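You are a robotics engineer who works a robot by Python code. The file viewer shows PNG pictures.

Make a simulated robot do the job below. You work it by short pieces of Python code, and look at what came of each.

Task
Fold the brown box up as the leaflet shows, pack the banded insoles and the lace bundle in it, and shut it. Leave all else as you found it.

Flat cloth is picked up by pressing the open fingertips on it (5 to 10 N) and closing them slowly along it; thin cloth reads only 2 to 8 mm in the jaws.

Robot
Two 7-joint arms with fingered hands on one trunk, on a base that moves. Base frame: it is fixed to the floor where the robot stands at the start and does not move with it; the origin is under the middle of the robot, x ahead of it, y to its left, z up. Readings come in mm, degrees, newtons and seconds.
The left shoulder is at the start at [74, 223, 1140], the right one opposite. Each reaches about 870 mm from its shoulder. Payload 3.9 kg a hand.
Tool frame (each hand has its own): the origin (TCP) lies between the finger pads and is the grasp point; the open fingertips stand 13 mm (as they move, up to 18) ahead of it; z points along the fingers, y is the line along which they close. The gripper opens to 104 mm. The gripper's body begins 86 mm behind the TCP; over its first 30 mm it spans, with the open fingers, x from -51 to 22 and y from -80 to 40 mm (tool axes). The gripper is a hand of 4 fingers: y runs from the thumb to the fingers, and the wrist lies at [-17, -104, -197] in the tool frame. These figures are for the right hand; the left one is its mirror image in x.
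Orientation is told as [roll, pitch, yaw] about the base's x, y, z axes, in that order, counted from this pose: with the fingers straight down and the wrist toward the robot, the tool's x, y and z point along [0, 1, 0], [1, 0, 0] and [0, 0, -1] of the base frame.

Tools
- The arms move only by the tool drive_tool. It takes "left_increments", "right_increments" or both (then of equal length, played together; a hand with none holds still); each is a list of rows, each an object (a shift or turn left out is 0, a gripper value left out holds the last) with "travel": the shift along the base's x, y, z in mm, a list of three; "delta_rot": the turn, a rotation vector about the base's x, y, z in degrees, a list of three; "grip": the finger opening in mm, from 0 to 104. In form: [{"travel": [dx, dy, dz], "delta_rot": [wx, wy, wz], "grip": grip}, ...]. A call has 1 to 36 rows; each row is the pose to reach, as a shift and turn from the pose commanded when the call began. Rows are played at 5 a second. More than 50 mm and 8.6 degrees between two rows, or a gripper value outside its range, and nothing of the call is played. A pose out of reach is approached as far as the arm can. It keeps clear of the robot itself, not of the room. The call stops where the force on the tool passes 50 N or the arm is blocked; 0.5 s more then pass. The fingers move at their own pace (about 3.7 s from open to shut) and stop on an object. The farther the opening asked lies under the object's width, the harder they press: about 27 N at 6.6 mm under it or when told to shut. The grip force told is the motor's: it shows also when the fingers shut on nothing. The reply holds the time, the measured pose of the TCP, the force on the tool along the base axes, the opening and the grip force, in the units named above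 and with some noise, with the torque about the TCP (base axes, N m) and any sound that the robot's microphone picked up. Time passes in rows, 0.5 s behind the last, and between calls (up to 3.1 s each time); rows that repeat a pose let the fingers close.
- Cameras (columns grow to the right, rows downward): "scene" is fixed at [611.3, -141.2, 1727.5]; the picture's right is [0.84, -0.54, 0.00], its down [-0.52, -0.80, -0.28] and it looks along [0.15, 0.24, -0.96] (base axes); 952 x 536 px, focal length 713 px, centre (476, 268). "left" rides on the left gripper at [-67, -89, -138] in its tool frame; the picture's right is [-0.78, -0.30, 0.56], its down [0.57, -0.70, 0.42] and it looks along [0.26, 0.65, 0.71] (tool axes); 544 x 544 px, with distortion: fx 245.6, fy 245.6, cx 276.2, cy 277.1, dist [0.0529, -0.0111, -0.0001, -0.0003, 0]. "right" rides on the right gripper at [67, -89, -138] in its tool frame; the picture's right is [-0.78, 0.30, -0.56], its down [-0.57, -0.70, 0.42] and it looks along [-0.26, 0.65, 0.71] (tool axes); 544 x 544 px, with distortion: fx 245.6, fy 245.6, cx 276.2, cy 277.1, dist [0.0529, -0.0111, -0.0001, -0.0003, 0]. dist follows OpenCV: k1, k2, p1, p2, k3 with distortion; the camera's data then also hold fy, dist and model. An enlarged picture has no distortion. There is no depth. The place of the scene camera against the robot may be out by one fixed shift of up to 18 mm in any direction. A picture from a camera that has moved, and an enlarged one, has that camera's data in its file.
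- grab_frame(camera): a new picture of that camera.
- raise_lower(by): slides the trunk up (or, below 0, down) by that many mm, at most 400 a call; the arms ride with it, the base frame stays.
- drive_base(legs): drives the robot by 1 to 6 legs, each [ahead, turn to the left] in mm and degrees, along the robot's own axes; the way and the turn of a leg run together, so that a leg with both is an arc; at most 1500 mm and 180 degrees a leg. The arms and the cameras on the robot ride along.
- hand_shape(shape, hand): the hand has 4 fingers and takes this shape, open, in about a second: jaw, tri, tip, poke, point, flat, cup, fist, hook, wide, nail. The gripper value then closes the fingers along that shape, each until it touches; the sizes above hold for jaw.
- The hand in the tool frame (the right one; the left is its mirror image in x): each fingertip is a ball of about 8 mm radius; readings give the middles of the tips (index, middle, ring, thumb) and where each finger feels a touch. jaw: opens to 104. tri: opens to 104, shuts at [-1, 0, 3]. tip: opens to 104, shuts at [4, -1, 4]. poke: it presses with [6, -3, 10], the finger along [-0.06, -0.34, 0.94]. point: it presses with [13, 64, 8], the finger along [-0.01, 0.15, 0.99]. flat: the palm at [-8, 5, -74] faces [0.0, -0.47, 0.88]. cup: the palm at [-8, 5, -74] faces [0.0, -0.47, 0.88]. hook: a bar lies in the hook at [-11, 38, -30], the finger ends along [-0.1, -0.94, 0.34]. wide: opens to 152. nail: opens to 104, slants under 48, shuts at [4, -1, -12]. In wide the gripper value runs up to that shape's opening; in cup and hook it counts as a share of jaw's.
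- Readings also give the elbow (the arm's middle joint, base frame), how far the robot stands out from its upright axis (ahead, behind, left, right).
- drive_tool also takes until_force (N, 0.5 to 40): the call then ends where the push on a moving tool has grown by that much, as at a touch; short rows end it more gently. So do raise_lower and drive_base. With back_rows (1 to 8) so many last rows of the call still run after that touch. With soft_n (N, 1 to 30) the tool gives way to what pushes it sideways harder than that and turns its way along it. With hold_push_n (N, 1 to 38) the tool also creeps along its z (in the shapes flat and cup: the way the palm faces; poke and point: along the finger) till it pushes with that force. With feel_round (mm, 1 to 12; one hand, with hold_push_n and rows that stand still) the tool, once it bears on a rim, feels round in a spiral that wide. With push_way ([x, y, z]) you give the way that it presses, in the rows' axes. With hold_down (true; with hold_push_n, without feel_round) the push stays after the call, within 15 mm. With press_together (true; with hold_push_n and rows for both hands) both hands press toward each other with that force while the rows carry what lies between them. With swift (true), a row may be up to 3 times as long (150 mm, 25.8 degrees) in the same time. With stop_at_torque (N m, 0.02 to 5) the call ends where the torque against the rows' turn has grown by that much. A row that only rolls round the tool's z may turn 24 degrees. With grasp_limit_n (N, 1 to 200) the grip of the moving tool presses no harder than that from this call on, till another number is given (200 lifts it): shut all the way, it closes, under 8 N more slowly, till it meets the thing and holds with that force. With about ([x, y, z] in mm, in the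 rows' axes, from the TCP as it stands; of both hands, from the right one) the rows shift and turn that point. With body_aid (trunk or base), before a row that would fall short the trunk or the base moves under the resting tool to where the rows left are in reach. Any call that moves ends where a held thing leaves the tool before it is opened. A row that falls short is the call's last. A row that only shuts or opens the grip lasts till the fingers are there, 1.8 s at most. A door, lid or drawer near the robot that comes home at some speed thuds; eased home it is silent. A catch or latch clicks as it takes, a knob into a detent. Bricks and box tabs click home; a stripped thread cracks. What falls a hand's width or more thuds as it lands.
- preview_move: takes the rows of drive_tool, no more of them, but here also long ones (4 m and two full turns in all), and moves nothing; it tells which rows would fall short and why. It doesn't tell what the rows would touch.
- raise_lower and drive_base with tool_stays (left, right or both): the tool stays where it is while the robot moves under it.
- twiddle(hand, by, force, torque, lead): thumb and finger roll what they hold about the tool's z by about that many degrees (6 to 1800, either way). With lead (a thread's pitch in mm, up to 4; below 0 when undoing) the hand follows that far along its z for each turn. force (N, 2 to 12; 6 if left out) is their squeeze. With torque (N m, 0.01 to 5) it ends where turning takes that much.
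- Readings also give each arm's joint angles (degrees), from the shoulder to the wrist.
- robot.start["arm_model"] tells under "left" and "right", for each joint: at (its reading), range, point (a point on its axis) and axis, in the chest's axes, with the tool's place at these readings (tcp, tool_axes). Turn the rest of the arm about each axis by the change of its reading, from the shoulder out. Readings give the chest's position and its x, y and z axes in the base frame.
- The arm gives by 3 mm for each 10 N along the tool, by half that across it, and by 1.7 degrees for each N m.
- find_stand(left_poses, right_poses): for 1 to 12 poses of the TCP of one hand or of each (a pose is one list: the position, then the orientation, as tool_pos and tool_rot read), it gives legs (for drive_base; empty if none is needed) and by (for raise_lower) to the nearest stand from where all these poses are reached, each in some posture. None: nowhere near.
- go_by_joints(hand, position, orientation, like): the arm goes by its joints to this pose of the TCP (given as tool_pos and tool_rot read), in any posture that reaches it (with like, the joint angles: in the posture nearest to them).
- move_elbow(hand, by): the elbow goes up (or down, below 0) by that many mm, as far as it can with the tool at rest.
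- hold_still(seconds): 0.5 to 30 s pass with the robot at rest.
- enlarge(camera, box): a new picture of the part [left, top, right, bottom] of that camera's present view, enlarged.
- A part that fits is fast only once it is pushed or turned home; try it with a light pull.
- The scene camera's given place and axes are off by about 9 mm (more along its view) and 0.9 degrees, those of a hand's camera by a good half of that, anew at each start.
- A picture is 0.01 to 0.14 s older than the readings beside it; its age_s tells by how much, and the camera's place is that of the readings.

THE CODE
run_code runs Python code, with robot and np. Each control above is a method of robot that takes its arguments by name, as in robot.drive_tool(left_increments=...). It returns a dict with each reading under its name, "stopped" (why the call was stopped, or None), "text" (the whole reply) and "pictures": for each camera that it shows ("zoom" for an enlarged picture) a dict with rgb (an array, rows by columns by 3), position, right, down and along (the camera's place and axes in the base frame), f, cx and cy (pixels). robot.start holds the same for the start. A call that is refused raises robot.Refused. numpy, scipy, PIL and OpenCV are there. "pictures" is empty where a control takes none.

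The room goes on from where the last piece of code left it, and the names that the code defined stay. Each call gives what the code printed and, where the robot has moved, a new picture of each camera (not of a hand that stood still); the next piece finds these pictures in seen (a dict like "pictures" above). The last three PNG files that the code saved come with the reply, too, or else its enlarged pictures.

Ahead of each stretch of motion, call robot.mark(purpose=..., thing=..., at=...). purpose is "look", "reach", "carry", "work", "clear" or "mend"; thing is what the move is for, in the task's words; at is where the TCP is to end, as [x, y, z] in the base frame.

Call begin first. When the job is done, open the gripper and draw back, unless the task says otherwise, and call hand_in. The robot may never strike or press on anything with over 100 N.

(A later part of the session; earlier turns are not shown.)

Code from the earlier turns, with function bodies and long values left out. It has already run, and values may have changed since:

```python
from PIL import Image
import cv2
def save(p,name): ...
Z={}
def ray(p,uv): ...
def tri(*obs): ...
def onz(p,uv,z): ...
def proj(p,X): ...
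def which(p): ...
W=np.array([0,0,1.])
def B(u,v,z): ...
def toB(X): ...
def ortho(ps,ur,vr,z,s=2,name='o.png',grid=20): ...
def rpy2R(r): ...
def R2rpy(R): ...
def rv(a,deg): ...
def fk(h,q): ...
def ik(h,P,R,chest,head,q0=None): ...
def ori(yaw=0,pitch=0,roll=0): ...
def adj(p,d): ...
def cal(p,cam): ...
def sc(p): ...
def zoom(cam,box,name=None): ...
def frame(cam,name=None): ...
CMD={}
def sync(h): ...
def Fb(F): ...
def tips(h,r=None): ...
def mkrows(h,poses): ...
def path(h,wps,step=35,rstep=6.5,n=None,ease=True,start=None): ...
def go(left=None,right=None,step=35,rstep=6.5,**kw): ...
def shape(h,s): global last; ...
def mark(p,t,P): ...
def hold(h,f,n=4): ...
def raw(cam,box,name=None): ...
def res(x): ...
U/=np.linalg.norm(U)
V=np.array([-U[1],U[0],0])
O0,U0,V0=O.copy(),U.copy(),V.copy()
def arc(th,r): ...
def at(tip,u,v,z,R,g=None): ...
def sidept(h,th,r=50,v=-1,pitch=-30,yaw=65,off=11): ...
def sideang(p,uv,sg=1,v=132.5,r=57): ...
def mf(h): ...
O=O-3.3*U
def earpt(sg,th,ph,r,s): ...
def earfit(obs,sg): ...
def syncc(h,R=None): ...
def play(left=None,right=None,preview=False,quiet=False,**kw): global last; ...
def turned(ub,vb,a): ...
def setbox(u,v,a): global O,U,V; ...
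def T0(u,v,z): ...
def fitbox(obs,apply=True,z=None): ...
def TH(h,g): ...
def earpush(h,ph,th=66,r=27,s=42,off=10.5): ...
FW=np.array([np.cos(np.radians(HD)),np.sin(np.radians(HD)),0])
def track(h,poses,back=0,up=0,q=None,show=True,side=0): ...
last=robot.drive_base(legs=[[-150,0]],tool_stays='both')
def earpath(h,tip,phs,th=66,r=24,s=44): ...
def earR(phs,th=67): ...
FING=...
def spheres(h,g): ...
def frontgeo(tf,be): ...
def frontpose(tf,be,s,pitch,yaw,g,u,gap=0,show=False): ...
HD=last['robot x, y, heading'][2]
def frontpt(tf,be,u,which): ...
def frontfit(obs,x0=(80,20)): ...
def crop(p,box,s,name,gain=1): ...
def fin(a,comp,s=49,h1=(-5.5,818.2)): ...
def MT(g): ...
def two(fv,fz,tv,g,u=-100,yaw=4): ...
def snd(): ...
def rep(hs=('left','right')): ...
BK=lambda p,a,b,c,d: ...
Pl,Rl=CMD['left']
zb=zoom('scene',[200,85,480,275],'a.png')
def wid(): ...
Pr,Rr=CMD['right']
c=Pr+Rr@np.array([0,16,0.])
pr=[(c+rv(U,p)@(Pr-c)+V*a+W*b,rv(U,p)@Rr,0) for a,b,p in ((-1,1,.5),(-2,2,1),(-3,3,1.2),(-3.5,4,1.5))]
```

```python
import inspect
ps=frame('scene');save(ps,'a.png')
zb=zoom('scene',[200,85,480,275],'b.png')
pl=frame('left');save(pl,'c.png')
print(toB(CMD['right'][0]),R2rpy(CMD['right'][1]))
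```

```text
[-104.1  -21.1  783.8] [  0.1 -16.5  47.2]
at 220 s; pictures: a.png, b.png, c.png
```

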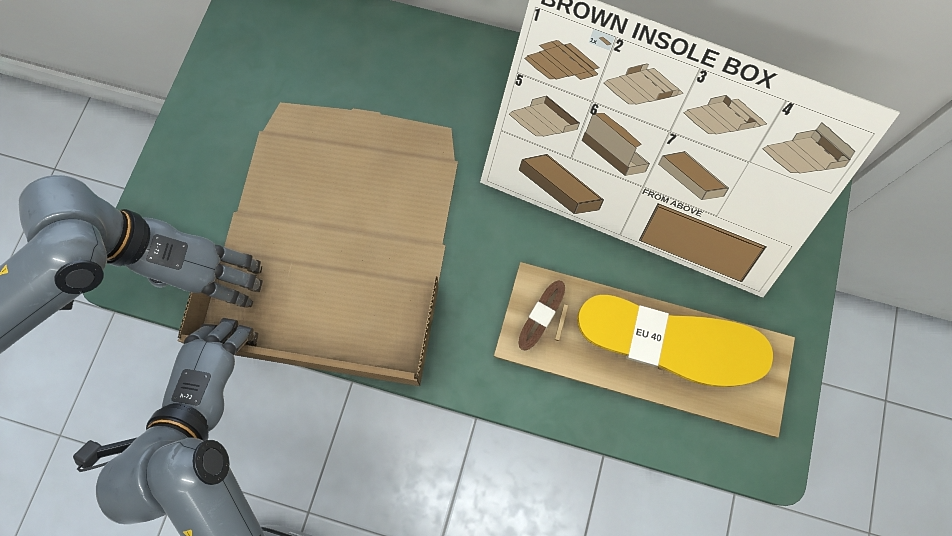

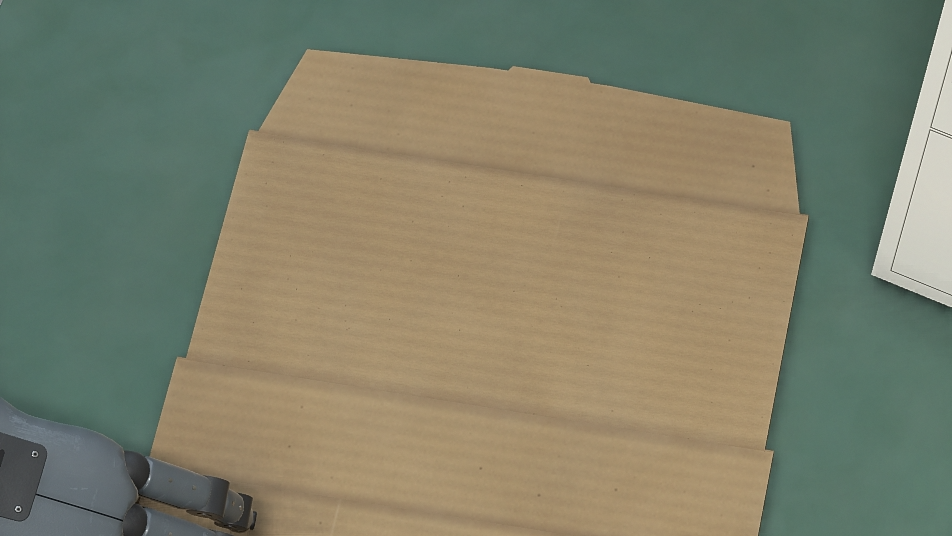

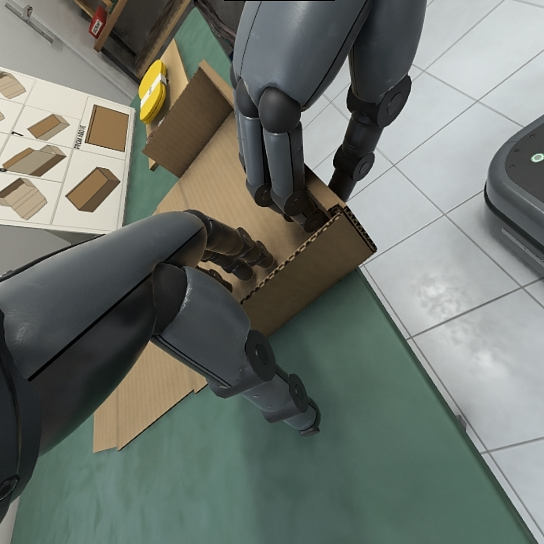

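```python
R=ori(-1,-8,0);P=B(-100,-15,769)
mark('work','inner wall of the brown box',P)
go(right=[(P,R,None)],step=3,rstep=2)
wid();print(tips('right'))
```

```text
t 222.0 stopped: None {'left_still pressing with': 32}
  left tcp [-145.6   78.9  782. ] rpy [  5.4   6.4 -91.4] F [ 0.1 -0.1 29.4] gap 100.8 0.0 q [ 35  37 -33  91  70 -76 -49]
    tips [-87.7  66.1 772. ] [-84.1  88.6 773.7] [-84.9 111.7 779.3] [-205.7   80.3  786.7]
    touch None [-80.6  85.4 764.4] None None
  right tcp [-100.8  -18.4  776.6] rpy [ 0.1 -8.7 -1.2] F [ 1.3 -6.6 12.5] gap 19.4 26.9 q [  12    1  -35  106  164   76 -148]
    tips [-108.9    6.2  776.8] [-88.9   6.3 778.2] [-69.    6.3 780.9] [-101.1  -13.5  779.3]
    touch [-109.7    1.5  776.3] [-89.1   0.8 778.3] [-68.3   1.6 780.2] [-101.7   -8.6  779.8]
width [10.   9.4 10.1]
[[-108.9    6.2  776.8]
 [ -88.9    6.3  778.2]
 [ -69.     6.3  780.9]
 [-101.1  -13.5  779.3]]
at 222 s; pictures: scene, right
```

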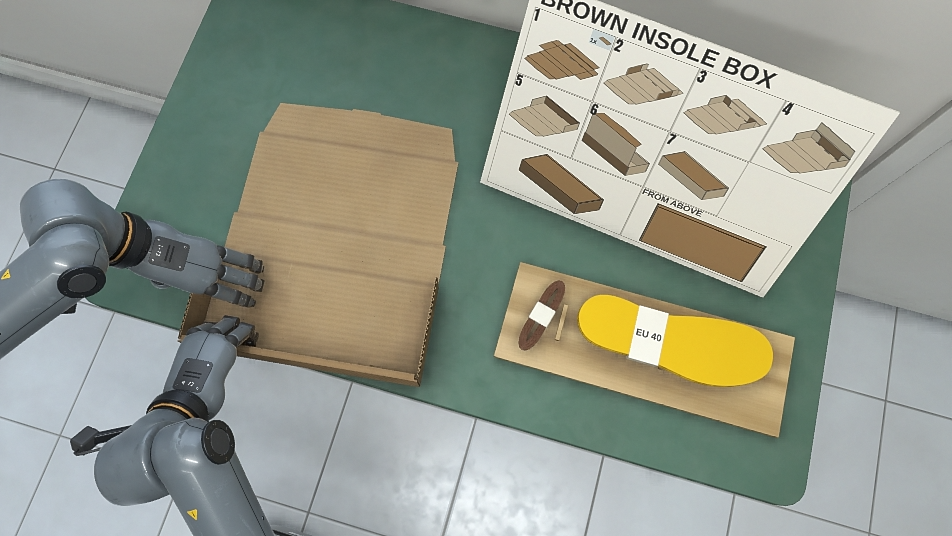

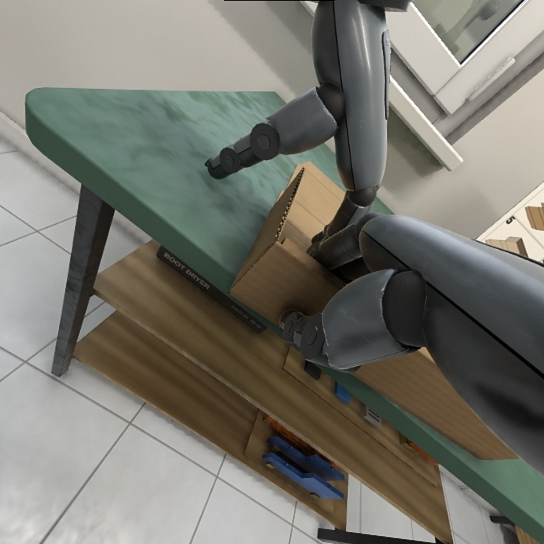

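```python
print(last['text'])
z1=zoom('right',[215,150,375,310],'a.png')
z2=zoom('scene',[170,270,450,428],'b.png')
z3=zoom('left',[130,40,390,300],'c.png')
```

```text
clock: 222.0
left_tool_pos: [452.7, 272.7, 782.0]
left_tool_rot: [5.4, 6.4, -43.7]
left_ft_force: [0.0, -0.2, 29.4]
left_still pressing with: 32
left_ft_torque: [-1.15, -1.5, -0.06]
left_finger_gap: 100.8
left_grasp_force: 0.0
left_shape: jaw
left_fingertips: [[-11.6, 58.9, 2.4], [11.1, 61.8, 2.5], [34.6, 59.8, -0.7], [-0.3, -60.3, 2.0]]
left_touch: [-, [7.1, 66.4, 11.0], -, -]
left_joint angles: [34.9, 37.3, -33.0, 91.2, 69.7, -75.9, -49.4]
left_elbow: [56.7, 230.7, 962.7]
right_tool_pos: [420.4, 170.6, 776.6]
right_tool_rot: [0.1, -8.7, 46.5]
right_ft_force: [-3.5, -5.8, 12.5]
right_ft_torque: [0.21, -0.18, -0.04]
right_finger_gap: 19.4
right_grasp_force: 26.9
right_shape: jaw
right_fingertips: [[8.6, 24.2, 3.5], [-11.4, 24.9, 2.2], [-31.3, 25.8, -0.5], [0.4, 5.2, -1.9]]
right_touch: [[9.3, 19.4, 3.3], [-11.3, 19.5, 1.2], [-32.1, 21.0, -0.5], [1.1, 10.2, -1.7]]
right_joint angles: [11.9, 0.8, -34.7, 106.1, 163.6, 76.0, -147.7]
right_elbow: [345.0, -269.8, 861.1]
right joints allow a turn about the tool's z of: [10.0, 0.0]
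trunk travel left (down, up): [-592.0, 348.0]
robot x, y, heading: [90.9, -210.3, 40.4]
stands out: [638.0, 236.0, 445.0, 291.0]
chest position: [89.7, -219.0, 1139.5]
chest axes: [[0.7632, 0.6462, 0.0058], [-0.6462, 0.7632, 0.0011], [-0.0038, -0.0046, 1.0]]
at 222 s; pictures: a.png, b.png, c.png
```

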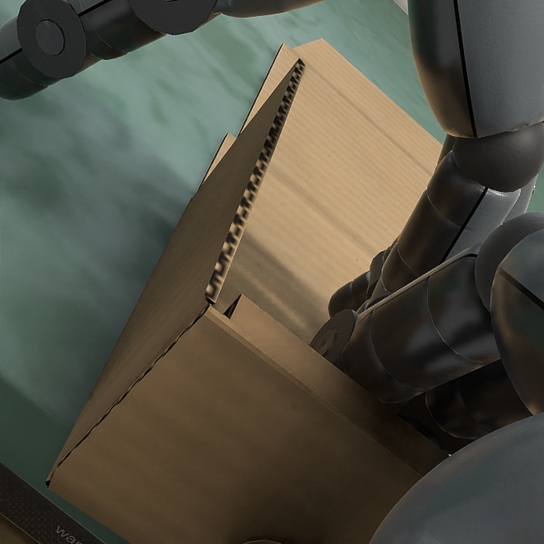

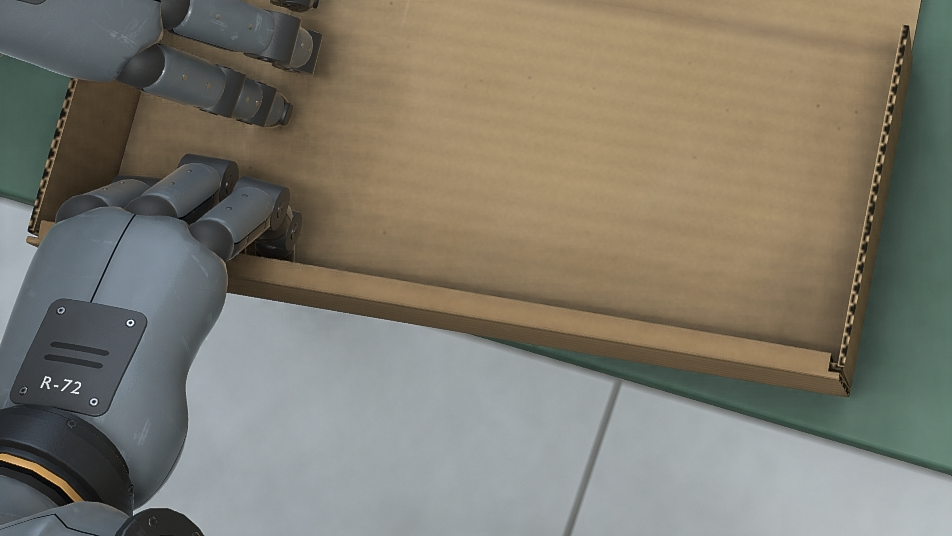

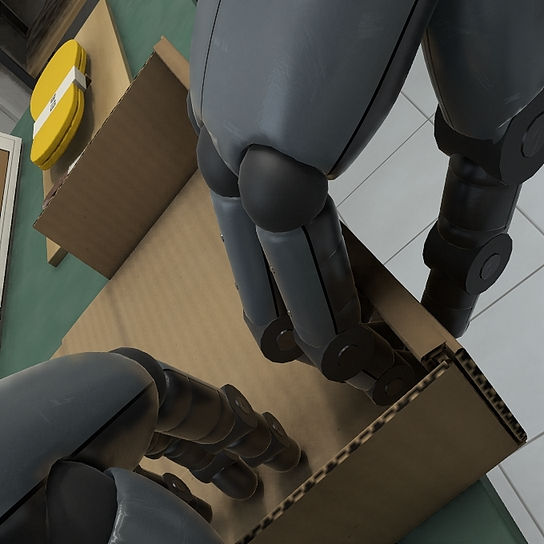

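```python
z1=zoom('right',[255,215,315,275],'a.png')
z2=zoom('scene',[370,345,460,396],'b.png')
z3=zoom('left',[305,180,385,260],'c.png')
```

```text
at 222 s; pictures: a.png, b.png, c.png
```

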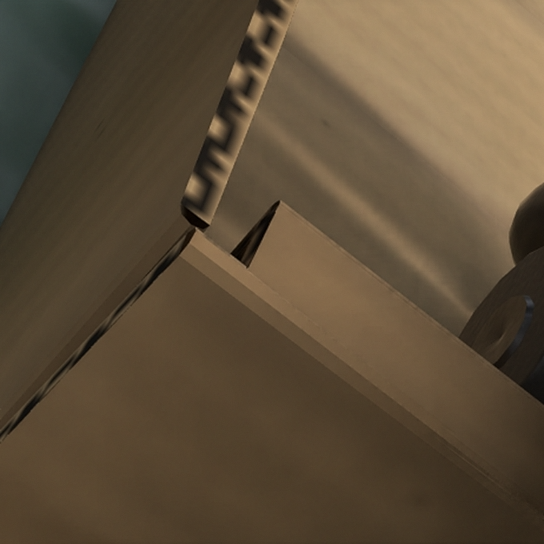

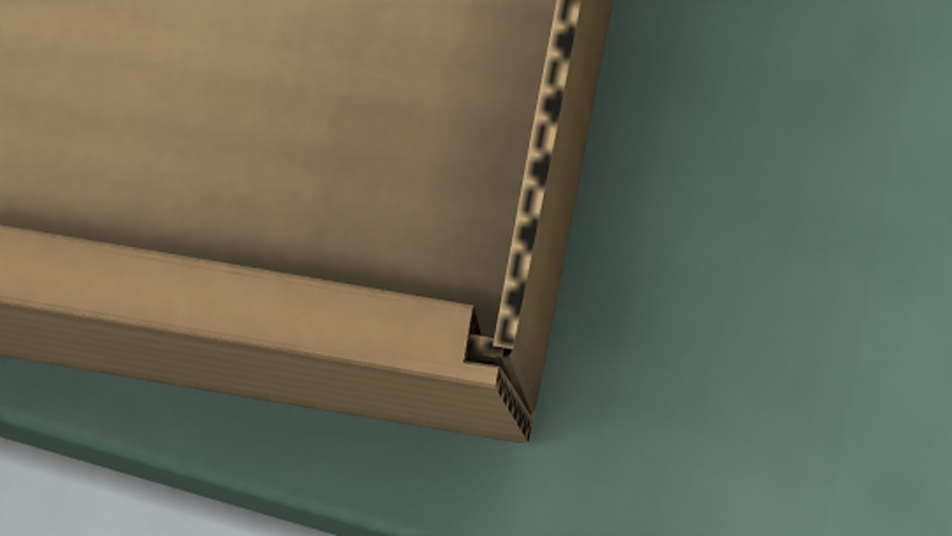

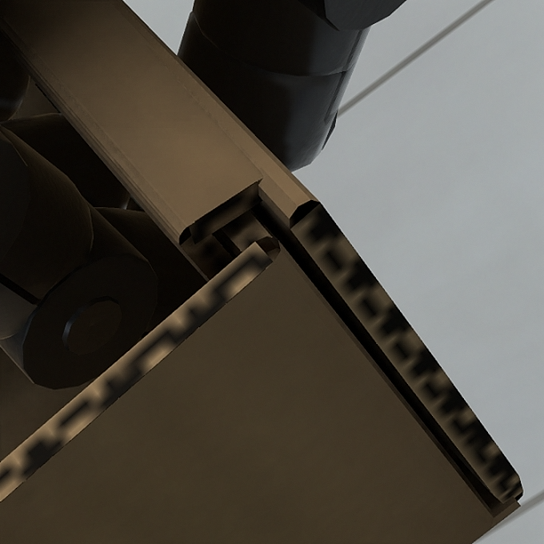

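```python
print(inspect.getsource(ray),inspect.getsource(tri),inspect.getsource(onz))
def onu(p,uv,u):
    o,d=ray(p,uv);t=(u-toB(o)[0])/(d@U);return toB(o+t*d)
for nm,p,pts in (('R',z1,[((278,200),-141),((248,267),-141),((195,228),-147)]),('L',z3,[((186,226),-141),((260,178),-141),((315,201),-147),((521,487),-147)])):
    for uv,u in pts: print(nm,uv,onu(p,uv,u))
```

```text
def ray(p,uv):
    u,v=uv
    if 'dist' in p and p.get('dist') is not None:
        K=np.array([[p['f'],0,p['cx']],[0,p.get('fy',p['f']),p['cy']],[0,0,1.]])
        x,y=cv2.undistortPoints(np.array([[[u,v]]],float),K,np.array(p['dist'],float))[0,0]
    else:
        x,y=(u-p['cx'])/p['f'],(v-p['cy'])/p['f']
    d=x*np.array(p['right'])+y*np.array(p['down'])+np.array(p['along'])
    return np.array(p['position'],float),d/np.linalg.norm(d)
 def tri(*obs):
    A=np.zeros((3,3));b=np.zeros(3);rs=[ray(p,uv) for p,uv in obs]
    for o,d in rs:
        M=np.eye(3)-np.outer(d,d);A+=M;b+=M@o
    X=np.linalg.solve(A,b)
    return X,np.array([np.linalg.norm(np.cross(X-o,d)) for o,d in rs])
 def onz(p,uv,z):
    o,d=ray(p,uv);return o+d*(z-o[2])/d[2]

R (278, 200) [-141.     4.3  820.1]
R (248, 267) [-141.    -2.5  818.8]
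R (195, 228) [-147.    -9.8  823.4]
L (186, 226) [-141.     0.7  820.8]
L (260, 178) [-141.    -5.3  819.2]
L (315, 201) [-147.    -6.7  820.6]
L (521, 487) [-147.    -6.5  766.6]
at 222 s; pictures: none, as the robot has not moved
```

```python
R=ori(-1,-8,0);P=B(-100,-18,758)
mark('work','inner wall of the brown box',P)
go(right=[(P,R,None)],step=2,rstep=2)
wid()
z1=zoom('right',[255,205,325,275],'a.png')
z3=zoom('left',[305,180,385,260],'c.png')
```

```text
t 223.4 stopped: None {'left_still pressing with': 32}
  left tcp [-143.9   77.8  781.1] rpy [  5.6   6.  -91.2] F [ 2.   0.5 31.9] gap 100.8 0.0 q [ 35  37 -33  91  70 -75 -49]
    tips [-86.   65.2 771.4] [-82.8  87.4 771.6] [-83.3 110.9 778.9] [-204.1   79.   785.4]
    touch None [-81.2  84.1 762.8] None None
  right tcp [-100.   -18.9  774.7] rpy [ 0.4 -9.7 -1.1] F [ 5.  -4.  26.7] gap 21.3 26.7 q [  11    1  -35  106  163   75 -147]
    tips [-108.1    5.7  776.3] [-88.1   5.8 776.6] [-68.2   5.9 779.3] [-100.1  -13.3  778.7]
    touch [-108.7    1.5  776.7] [-89.    0.6 775.9] [-67.3   0.4 779.4] [-99.5  -8.7 779.2]
width [10.1  9.3  9.1]
at 224 s; pictures: scene, a.png, c.png
```

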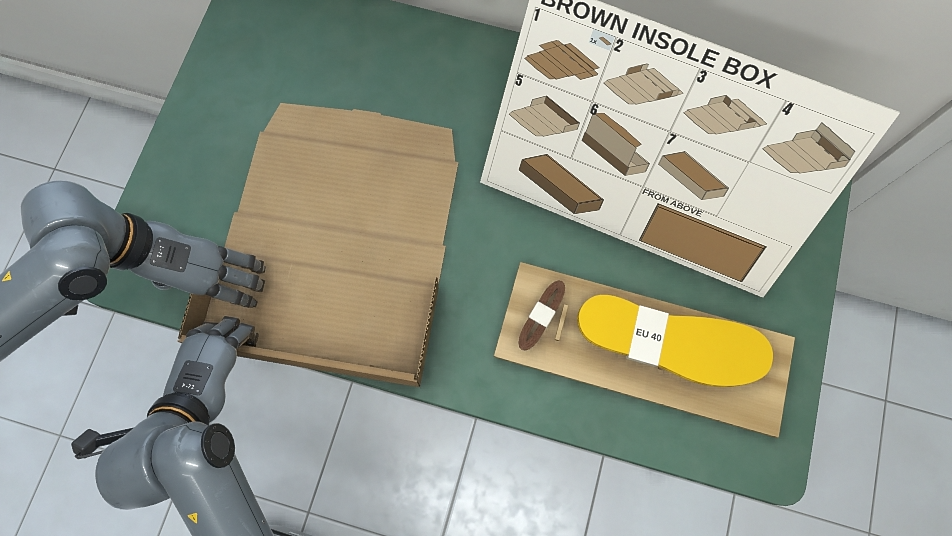

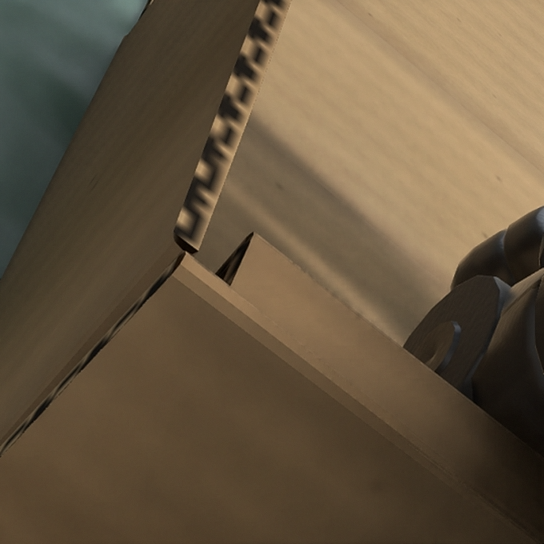

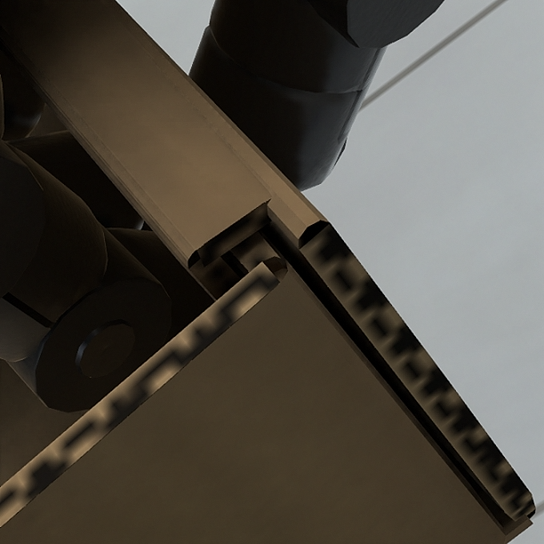

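```python
zb=zoom('scene',[200,85,480,275],'b.png')
toT=lambda X:np.array([(np.array(X)-O0)@U0,(np.array(X)-O0)@V0,X[2]])
print(FING)
print([ (j['range']) for j in robot.start['arm_model']['left']['joints']] if 'joints' in robot.start['arm_model']['left'] else robot.start['arm_model']['left'])
```

```text
[((14, 26, -79), (43, 26, 19.5), (12, 59, 3), (7, 8, 4)), ((-11, 31, -78), (47, 29, 21), (-11, 60, 4), (-11, 8, 4)), ((-36, 26, -80), (44, 27, 20), (-35, 60, 0), (-30, 8, 0))]
{'at': [11.05, 15.13, -9.14, 143.81, 8.37, -115.17, 21.37], 'range': [[-66.0, 170.0], [-23.0, 147.0], [-147.0, 147.0], [2.0, 144.0], [-164.0, 164.0], [-115.0, 115.0], [-172.0, 172.0]], 'point': [[69.9, 153.6, 0.1], [73.8, 223.0, 0.4], [90.4, 245.1, -81.8], [158.1, 290.6, -269.4], [230.2, 254.1, -190.3], [344.6, 235.0, 19.5], [377.8, 235.0, -24.4]], 'axis': [[0.0, -0.9553, -0.2955], [0.9814, -0.0567, 0.1833], [-0.1917, -0.2556, 0.9476], [-0.1626, -0.9439, -0.2875], [-0.4167, 0.3298, -0.8471], [-0.291, -0.9312, -0.2194], [-0.6022, 0.0001, 0.7983]], 'slides': [False, False, False, False, False, False, False], 'tcp': [449.2, 218.2, -177.0], 'tool_axes': [[0.0001, 1.0, -0.0001], [1.0, -0.0001, 0.0005], [0.0005, -0.0001, -1.0]]}
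at 224 s; pictures: b.png
```

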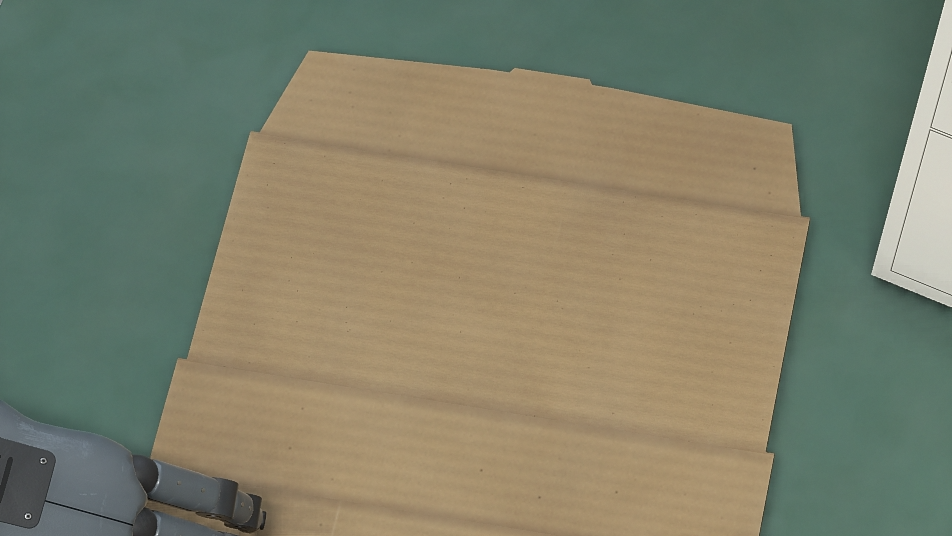

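```python
fitbox(BK(zb,(250.5,131.5),(809.5,218),(177.5,358.5),(774,453.5)))
print('corners in table frame',toT(B(-152,-3.5,760)),toT(B(152,-3.5,760)),toT(B(128,378,760)),toT(B(-128,378,760)))
print('box yaw',np.degrees(np.arctan2(V@-U0,V@V0)))
print(tips('right'),toB(CMD['right'][0]),toB(last['right_tool_pos']))
for nm,p,pts in (('L',z3,[((197,248),-146),((268,199),-146),((327,222),-152),((533,505),-152)]),):
    for uv,u in pts: print(nm,uv,onu(p,uv,u))
ps=frame('scene');ortho([zoom('scene',[150,250,470,430])],(-200,200),(-60,160),820,2.4,'a.png')
print(HD,FW)
```

```text
box shift [ 7. -5.] turn -0.34 res [0.3 0.3 0.4 0.3]
corners in table frame [-108.2 -150.2  760. ] [ 193.9 -115.7  760. ] [126.8 260.6 760. ] [-127.5  231.6  760. ]
box yaw 6.500612215105944
[[-115.2   10.   776.3]
 [ -95.2   10.3  776.6]
 [ -75.3   10.4  779.3]
 [-107.    -8.9  778.7]] [-107.2  -13.8  758. ] [-106.9  -14.5  774.7]
L (197, 248) [-146.     4.7  816.8]
L (268, 199) [-146.    -1.3  815.5]
L (327, 222) [-152.    -3.   816.6]
L (533, 505) [-152.    -2.5  760.9]
40.4 [0.8 0.6 0. ]
at 224 s; pictures: a.png
```

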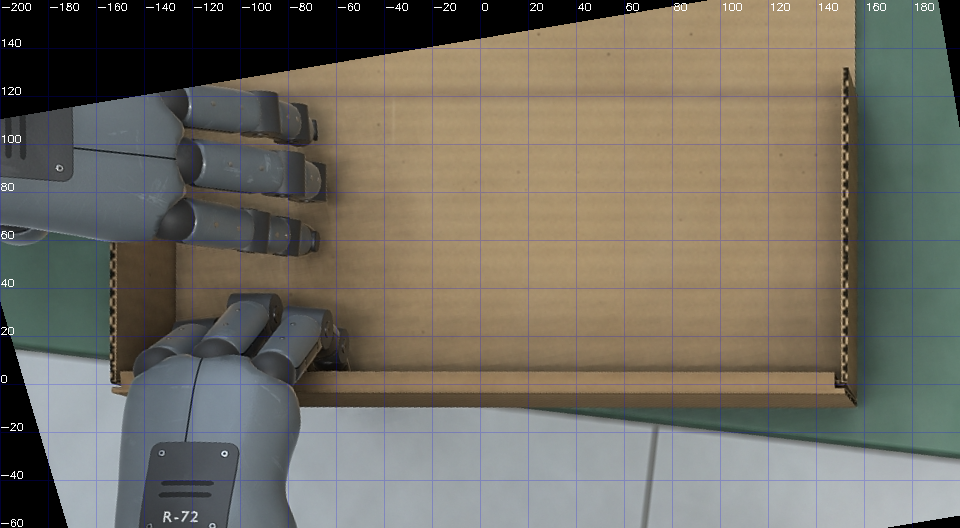

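```python
R=ori(-1,-9,0);P=B(-106,-15.5,777.5)
mark('clear','inner wall of the brown box',P)
p=path('right',[(P,R,None)],step=5)
play(right=p+[(P,R,44)]*2)
z1=zoom('right',[255,205,325,275],'a.png')
z3=zoom('left',[250,160,390,300],'c.png')
```

```text
t 226.9 stopped: None {'left_mean force': [0.38, -3.55, 32.57], 'left_still pressing with': 32, 'right_mean force': [0.14, 0.03, 0.01]}
  left tcp [-149.6   82.3  780.2] rpy [  5.2   5.9 -91.5] F [ 2.9 -2.  31.9] gap 100.7 0.0 q [ 35  37 -33  91  70 -76 -50]
    tips [-91.7  69.4 770.7] [-90.   91.7 770.8] [-88.8 115.1 777.9] [-209.8   83.7  784.4]
    touch None [-88.1  88.9 762.3] None None
  right tcp [-106.2  -15.9  778. ] rpy [ 0.1 -8.8 -1.1] F [-0.  -0.4  0.2] gap 45.0 0.0 q [  12    1  -35  107  163   77 -147]
    tips [-115.3   14.4  778.7] [-94.9  14.7 778.6] [-73.9  13.3 782.7] [-105.6  -46.   770.8]
at 227 s; pictures: scene, right, a.png, c.png
```

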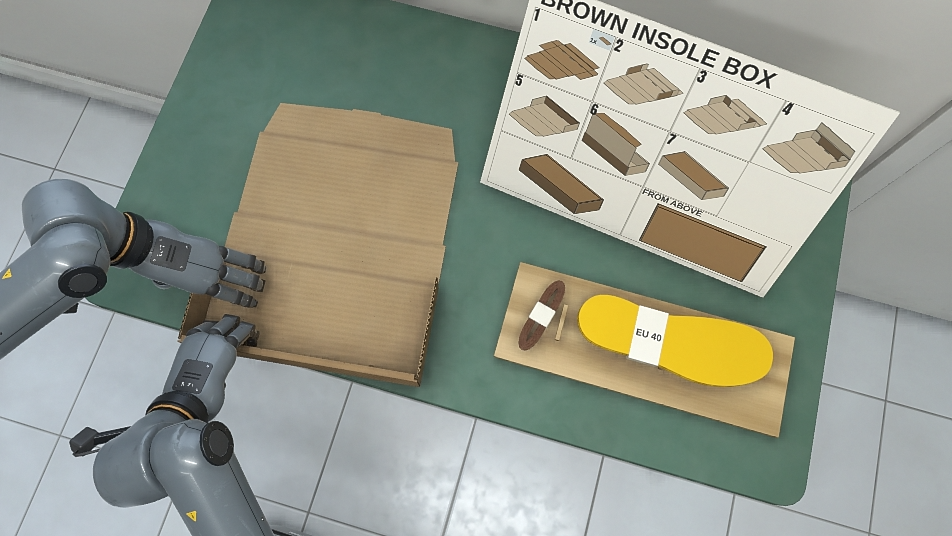

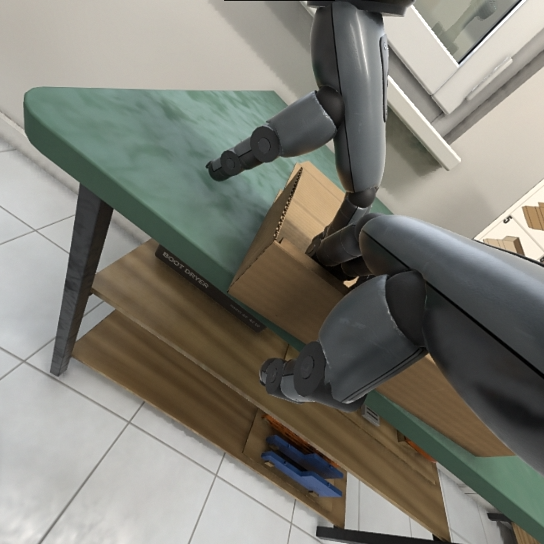

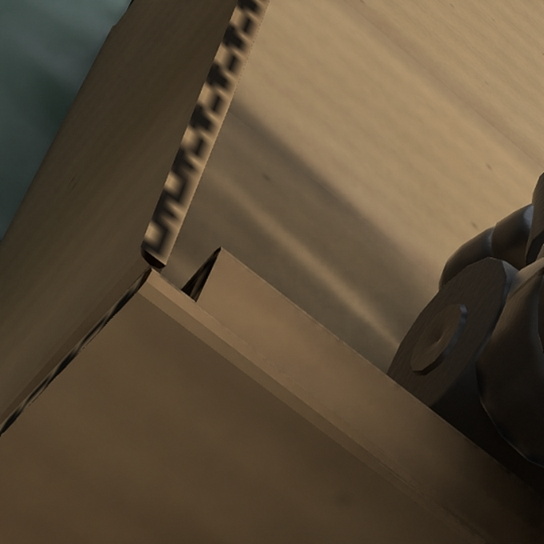

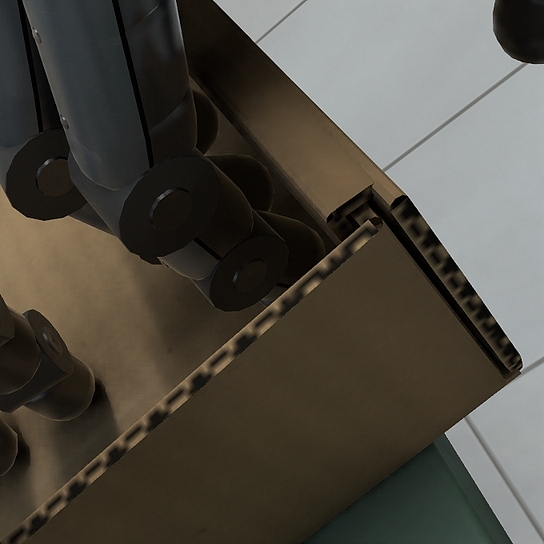

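```python
sync('right')
R=ori(0,-10,0);MTp=np.array([-11,30.5,4.])
w=[(B(-104,-10,800),ori(-1,-10,0),None),(B(-90,-14,842),R,None),at(MTp,0,6,856,R),at(MTp,85,3.5,842,R)]
go(right=w,preview=True)
track('right',w)
```

```text
preview: ['right hand would fall short: row 5, 6, 7, 8 (row 5: joint 5, 7 at its end (1 is at the shoulder); short by 23.0 mm and 1.0 degrees; another posture of the arm reaches the last pose; with body_aid the robot looks for a place from which the rows are in reach)']
   [  11   -1  -33  109  162   77 -151] 0.0 elbow [ 127. -397.  862.] wrist [ -90. -147.  975.]
   [   9   -5  -29  115  162   81 -160] 0.0 elbow [ 109. -405.  861.] wrist [ -73. -151. 1017.]
   [   1   -6  -21  125  162   81 -170] 13.7 elbow [ 106. -445.  854.] wrist [ -12. -165. 1028.]
   [  -4   -1  -16  128  162   78 -170] 41.4 elbow [ 132. -469.  851.] wrist [  37. -172. 1008.]
at 227 s; pictures: scene
```

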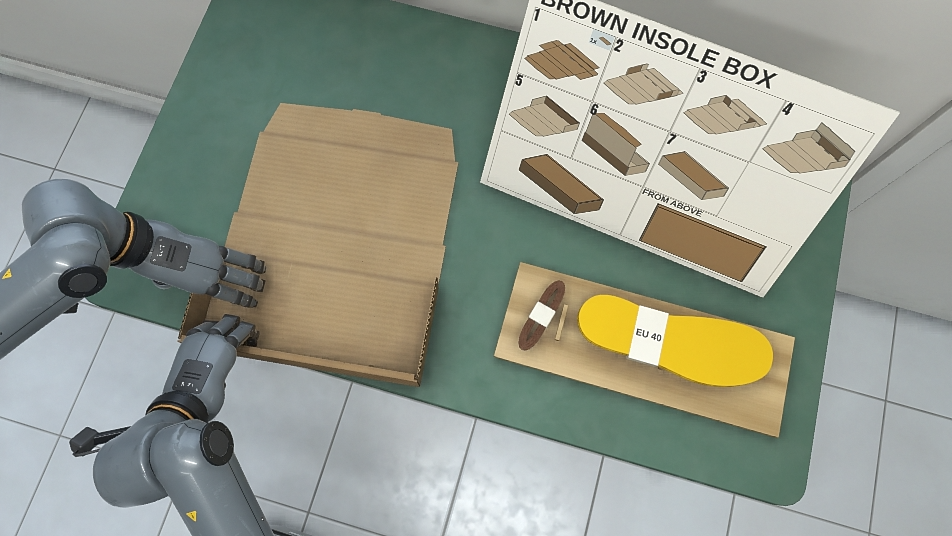

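```python
w=[(B(-104,-10,800),ori(-1,-10,0),None),(B(-98,-16,842),ori(-1,-13,0),None),(B(-50,-30,905),ori(-4,-32,0),None)]
go(right=w,preview=True)
o=track('right',w)
qa=o[-1][0]
Pb,Rb=B(70,-35,905),ori(0,-25,0)
qb=track('right',[(Pb,Rb,None)],q=np.array([10,25,-30,110,0,-70,20.]))[0][0]
ch=np.array(last['chest position']);Rc=rv(W,HD)
for s in np.linspace(0,1,9):
    a,b,pts=fk('right',qa+(qb-qa)*s);print(s,toB(Rc@a+ch).round(),'cam',toB(Rc@(a+b@np.array([67,-89,-138]))+ch).round())
```

```text
preview: ['every row is in reach']
   [  11   -1  -33  109  162   77 -151] 0.0 elbow [ 127. -397.  862.] wrist [ -90. -147.  975.]
   [  11   -1  -33  116  161   81 -152] 0.0 elbow [ 130. -396.  862.] wrist [ -84. -162. 1010.]
   [   4   10  -36  133  151   72 -146] 0.0 elbow [ 178. -438.  855.] wrist [ -47. -223. 1016.]
   [ -3  18 -35 134 -20 -69  34] 0.0 elbow [ 215. -479.  860.] wrist [  87. -213. 1039.]
0.0 [-50. -30. 905.] cam [-127. -174.  975.]
0.125 [-24.  16. 984.] cam [-111. -138.  998.]
0.25 [ -27.   19. 1060.] cam [ -98. -137. 1015.]
0.375 [ -58.   -1. 1100.] cam [ -86. -154. 1014.]
0.5 [ -95.  -24. 1089.] cam [ -69. -174.  999.]
0.625 [-110.  -33. 1038.] cam [ -46. -189.  985.]
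0.75 [-84. -30. 974.] cam [ -25. -197.  981.]
0.875 [-19. -26. 924.] cam [ -11. -192.  985.]
1.0 [ 70. -35. 905.] cam [   3. -174.  992.]
at 227 s; pictures: scene
```

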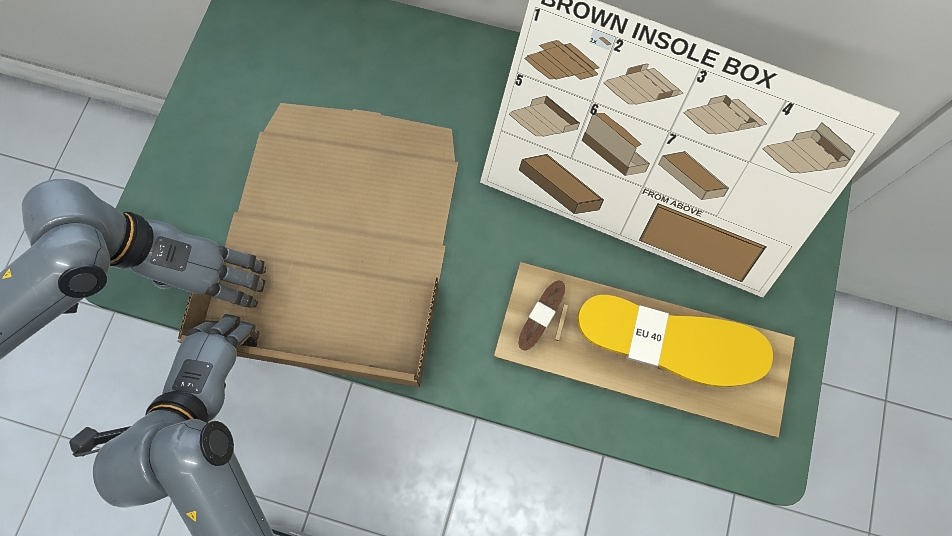

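```python
w=[(B(-104,-10,800),ori(-1,-10,0),None),(B(-98,-16,838),ori(-1,-14,0),None),(B(-60,-25,875),ori(-4,-30,0),None)]
mark('clear','inner wall of the brown box',w[-1][0])
go(right=w,quiet=True)
Rb=ori(0,-14,0);Pb=at(MTp,80,3.5,872,Rb)[0]
mark('reach','rim of the brown box',Pb)
last=robot.go_by_joints(hand='right',position=[float(x) for x in Pb],orientation=[float(x) for x in R2rpy(Rb)],like=[-3,22,-35,128,-20,-75,30])
sync('right');rep()
z3=zoom('left',[170,40,400,270],'c.png')
```

```text
t 232.9 stopped: None {'left_still pressing with': 32}
  left tcp [-149.1   82.3  780.3] rpy [  5.3   5.9 -91.5] F [ 1.9 -2.9 32.4] gap 100.7 0.1 q [ 35  37 -33  92  70 -76 -50]
    tips [-91.2  69.5 770.8] [-89.5  91.8 771. ] [-88.3 115.1 778. ] [-209.3   83.8  784.5]
    touch None [-88.5  89.5 763.3] None None
  right tcp [ 69.  -26.8 868.1] rpy [ -0.1 -14.2   0.3] F [-0.3  0.8  0.1] gap 44.7 0.0 q [  8  29 -39 130  -6 -78  44]
    tips [ 60.2   3.3 871.7] [ 79.5   3.9 871.6] [100.6   2.6 875.7] [ 70.3 -56.  858.1]
at 233 s; pictures: scene, right, c.png
```

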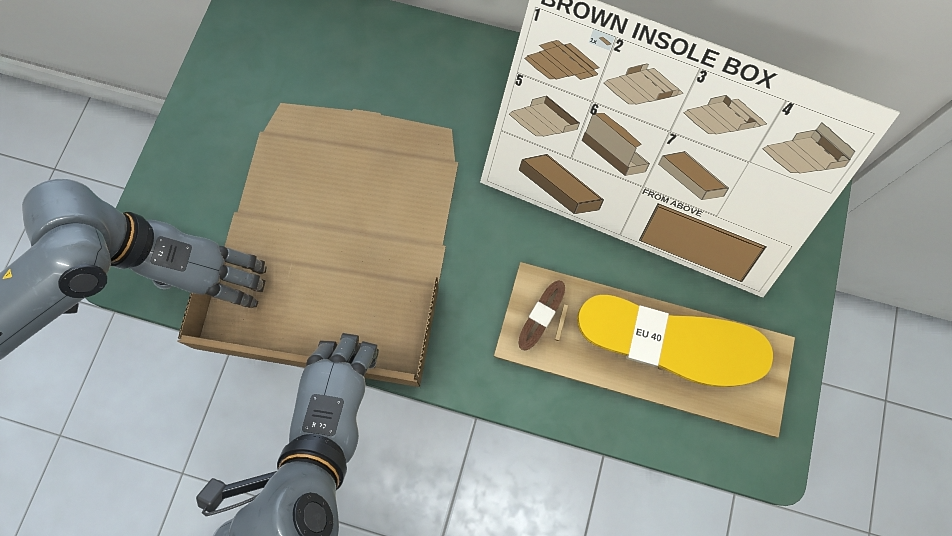

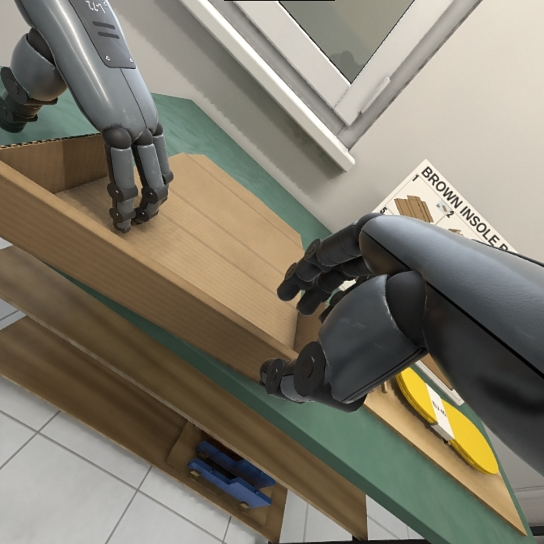

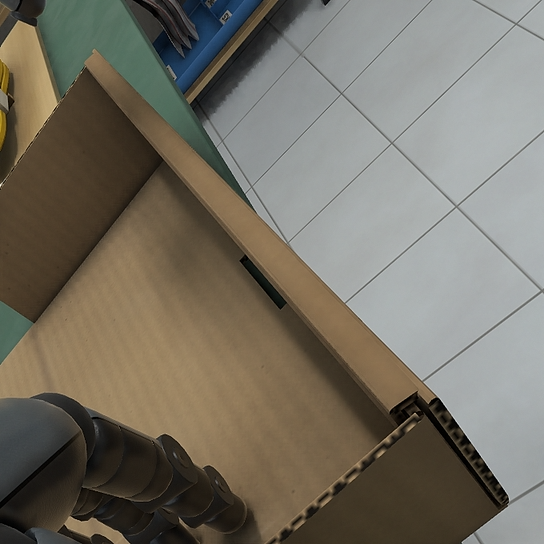

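```python
R=ori(0,-12,0)
P=at(MTp,80,3.5,838,R)[0]
mark('work','rim of the brown box',at(MTp,80,3.5,828,R)[0])
go(right=[(P,R,None)],quiet=True)
play(right=[(P-W*d,R,None) for d in np.arange(3,37,3)],until_force=28)
z3=zoom('left',[305,180,385,260],'c.png')
```

```text
t 236.8 stopped: stopped in row 12 (right hand): the force on the tool changed by as much as was asked; the commanded pose now lies on the row's line, as far along as the tool got {'left_still pressing with': 32, 'heard': 'click, click'}
  left tcp [-149.2   82.2  780.1] rpy [  5.3   5.9 -91.4] F [ 6.1 -0.8 30.8] gap 100.4 0.1 q [ 35  37 -33  92  70 -76 -50]
    tips [-91.2  69.5 770.6] [-89.4  92.1 771.8] [-88.5 115.2 777.8] [-209.3   83.6  784.3]
    touch None [-88.9  88.9 761.6] None None
  right tcp [ 68.4 -24.5 822.9] rpy [ -0.4 -15.1  -0. ] F [-0.7  1.2  3.5] gap 42.1 0.0 q [  4  29 -41 124 -11 -69  47]
    tips [ 59.9   5.5 826.9] [ 79.2   7.8 824.6] [100.2   4.5 831.1] [ 69.6 -53.6 812.5]
    touch [ 58.2   3.5 820.9] [ 79.2   2.3 821. ] None None
SOUND ['heard: click, click']
at 237 s; pictures: scene, right, c.png
```

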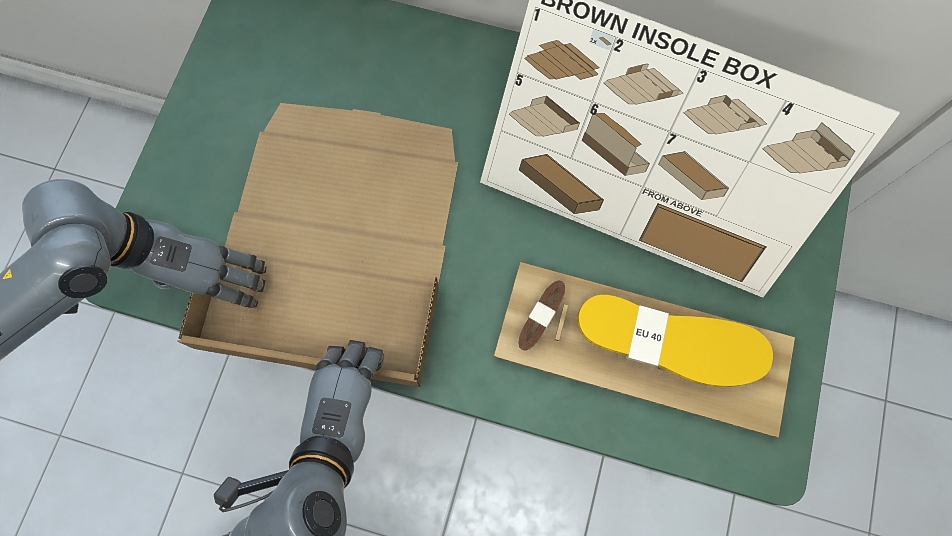

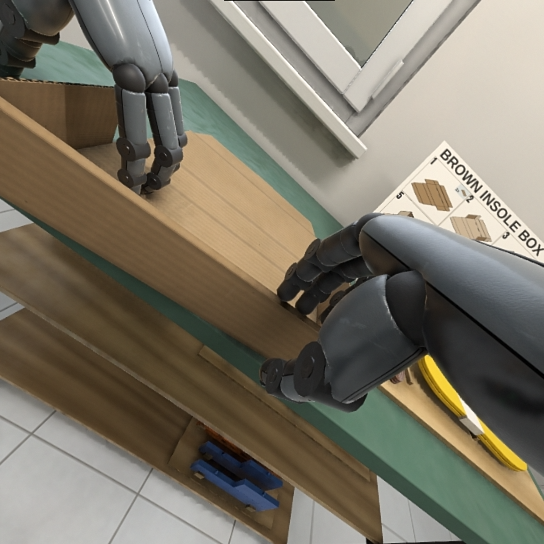

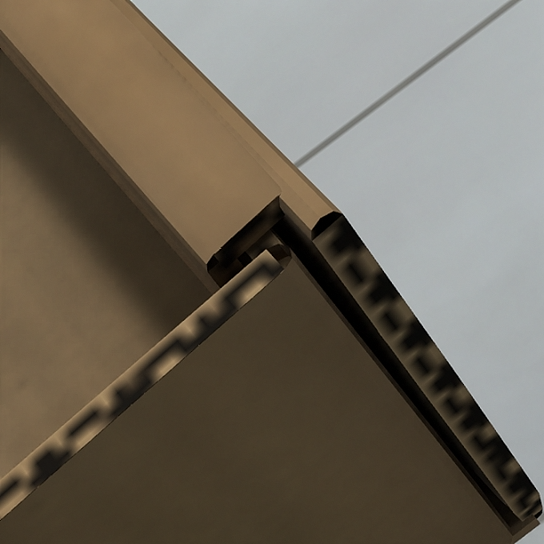

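```python
zs=zoom('scene',[485,255,805,435])
sv=(O.copy(),U.copy(),V.copy());O,U,V=O0,U0,V0
ortho([zs],(270,660),(-60,100),780,3.2,'a.png')
O,U,V=sv
zl=zoom('scene',[480,270,640,360],'b.png')
Image.fromarray(np.hstack([np.asarray(Z[k]['rgb']).astype(np.uint8) for k in ('l2','r1')])).save('c.png')
print(toT(np.array(last['chest position'])))
```

```text
[  15.  -657.6 1139.7]
at 237 s; pictures: a.png, b.png, c.png
```

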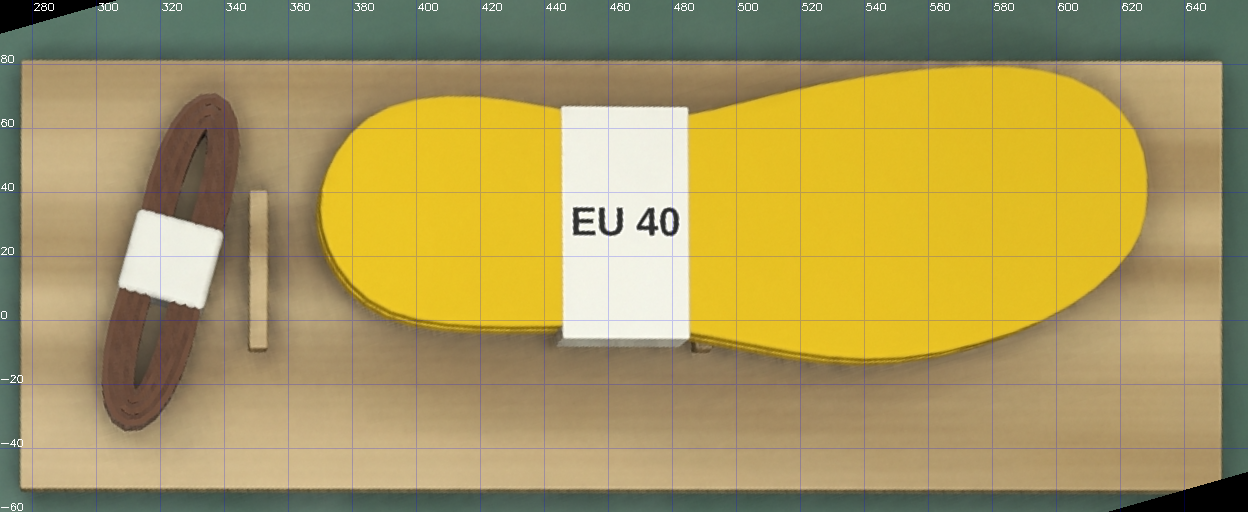

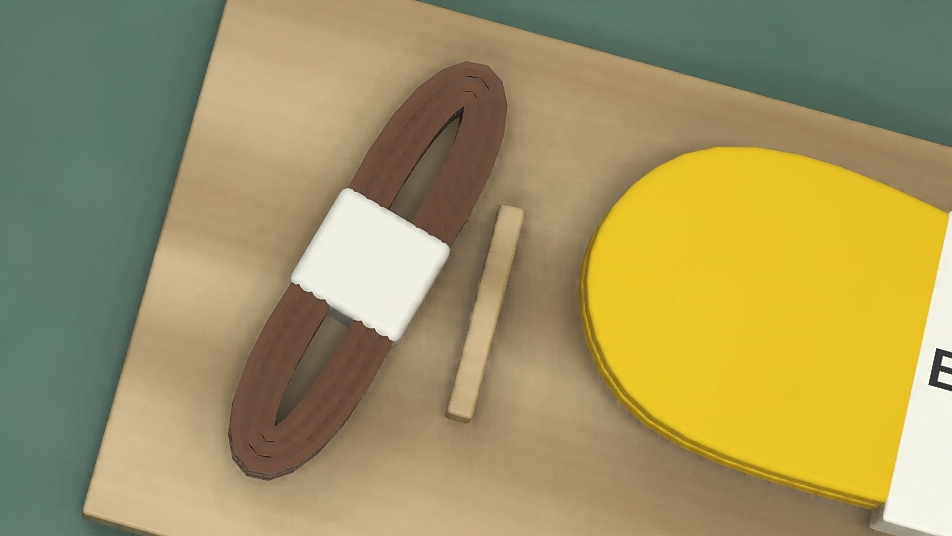

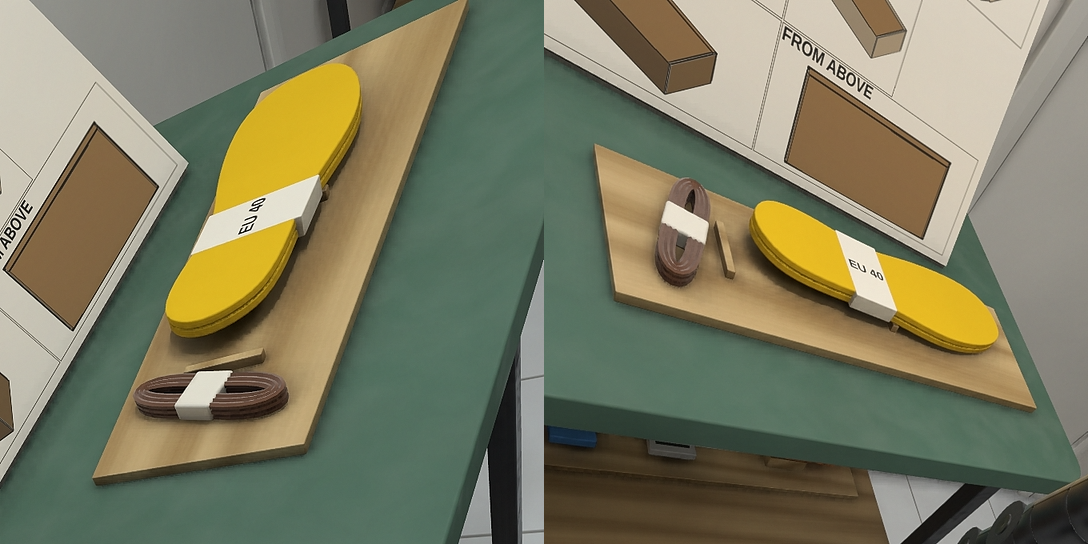

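```python
L2=cal(Z['l2'],'left');R1=cal(Z['r1'],'right')
def cr(p,box,s):
    im=np.asarray(p['rgb']).astype(np.uint8)[box[1]:box[3],box[0]:box[2]];return cv2.resize(im,None,fx=s,fy=s,interpolation=cv2.INTER_CUBIC)
Image.fromarray(cr(L2,(120,330,300,440),6)).save('a.png')
Image.fromarray(cr(R1,(95,165,215,295),6)).save('b.png')
Image.fromarray(cr(L2,(180,160,340,270),6)).save('c.png')
```

```text
at 237 s; pictures: a.png, b.png, c.png
```

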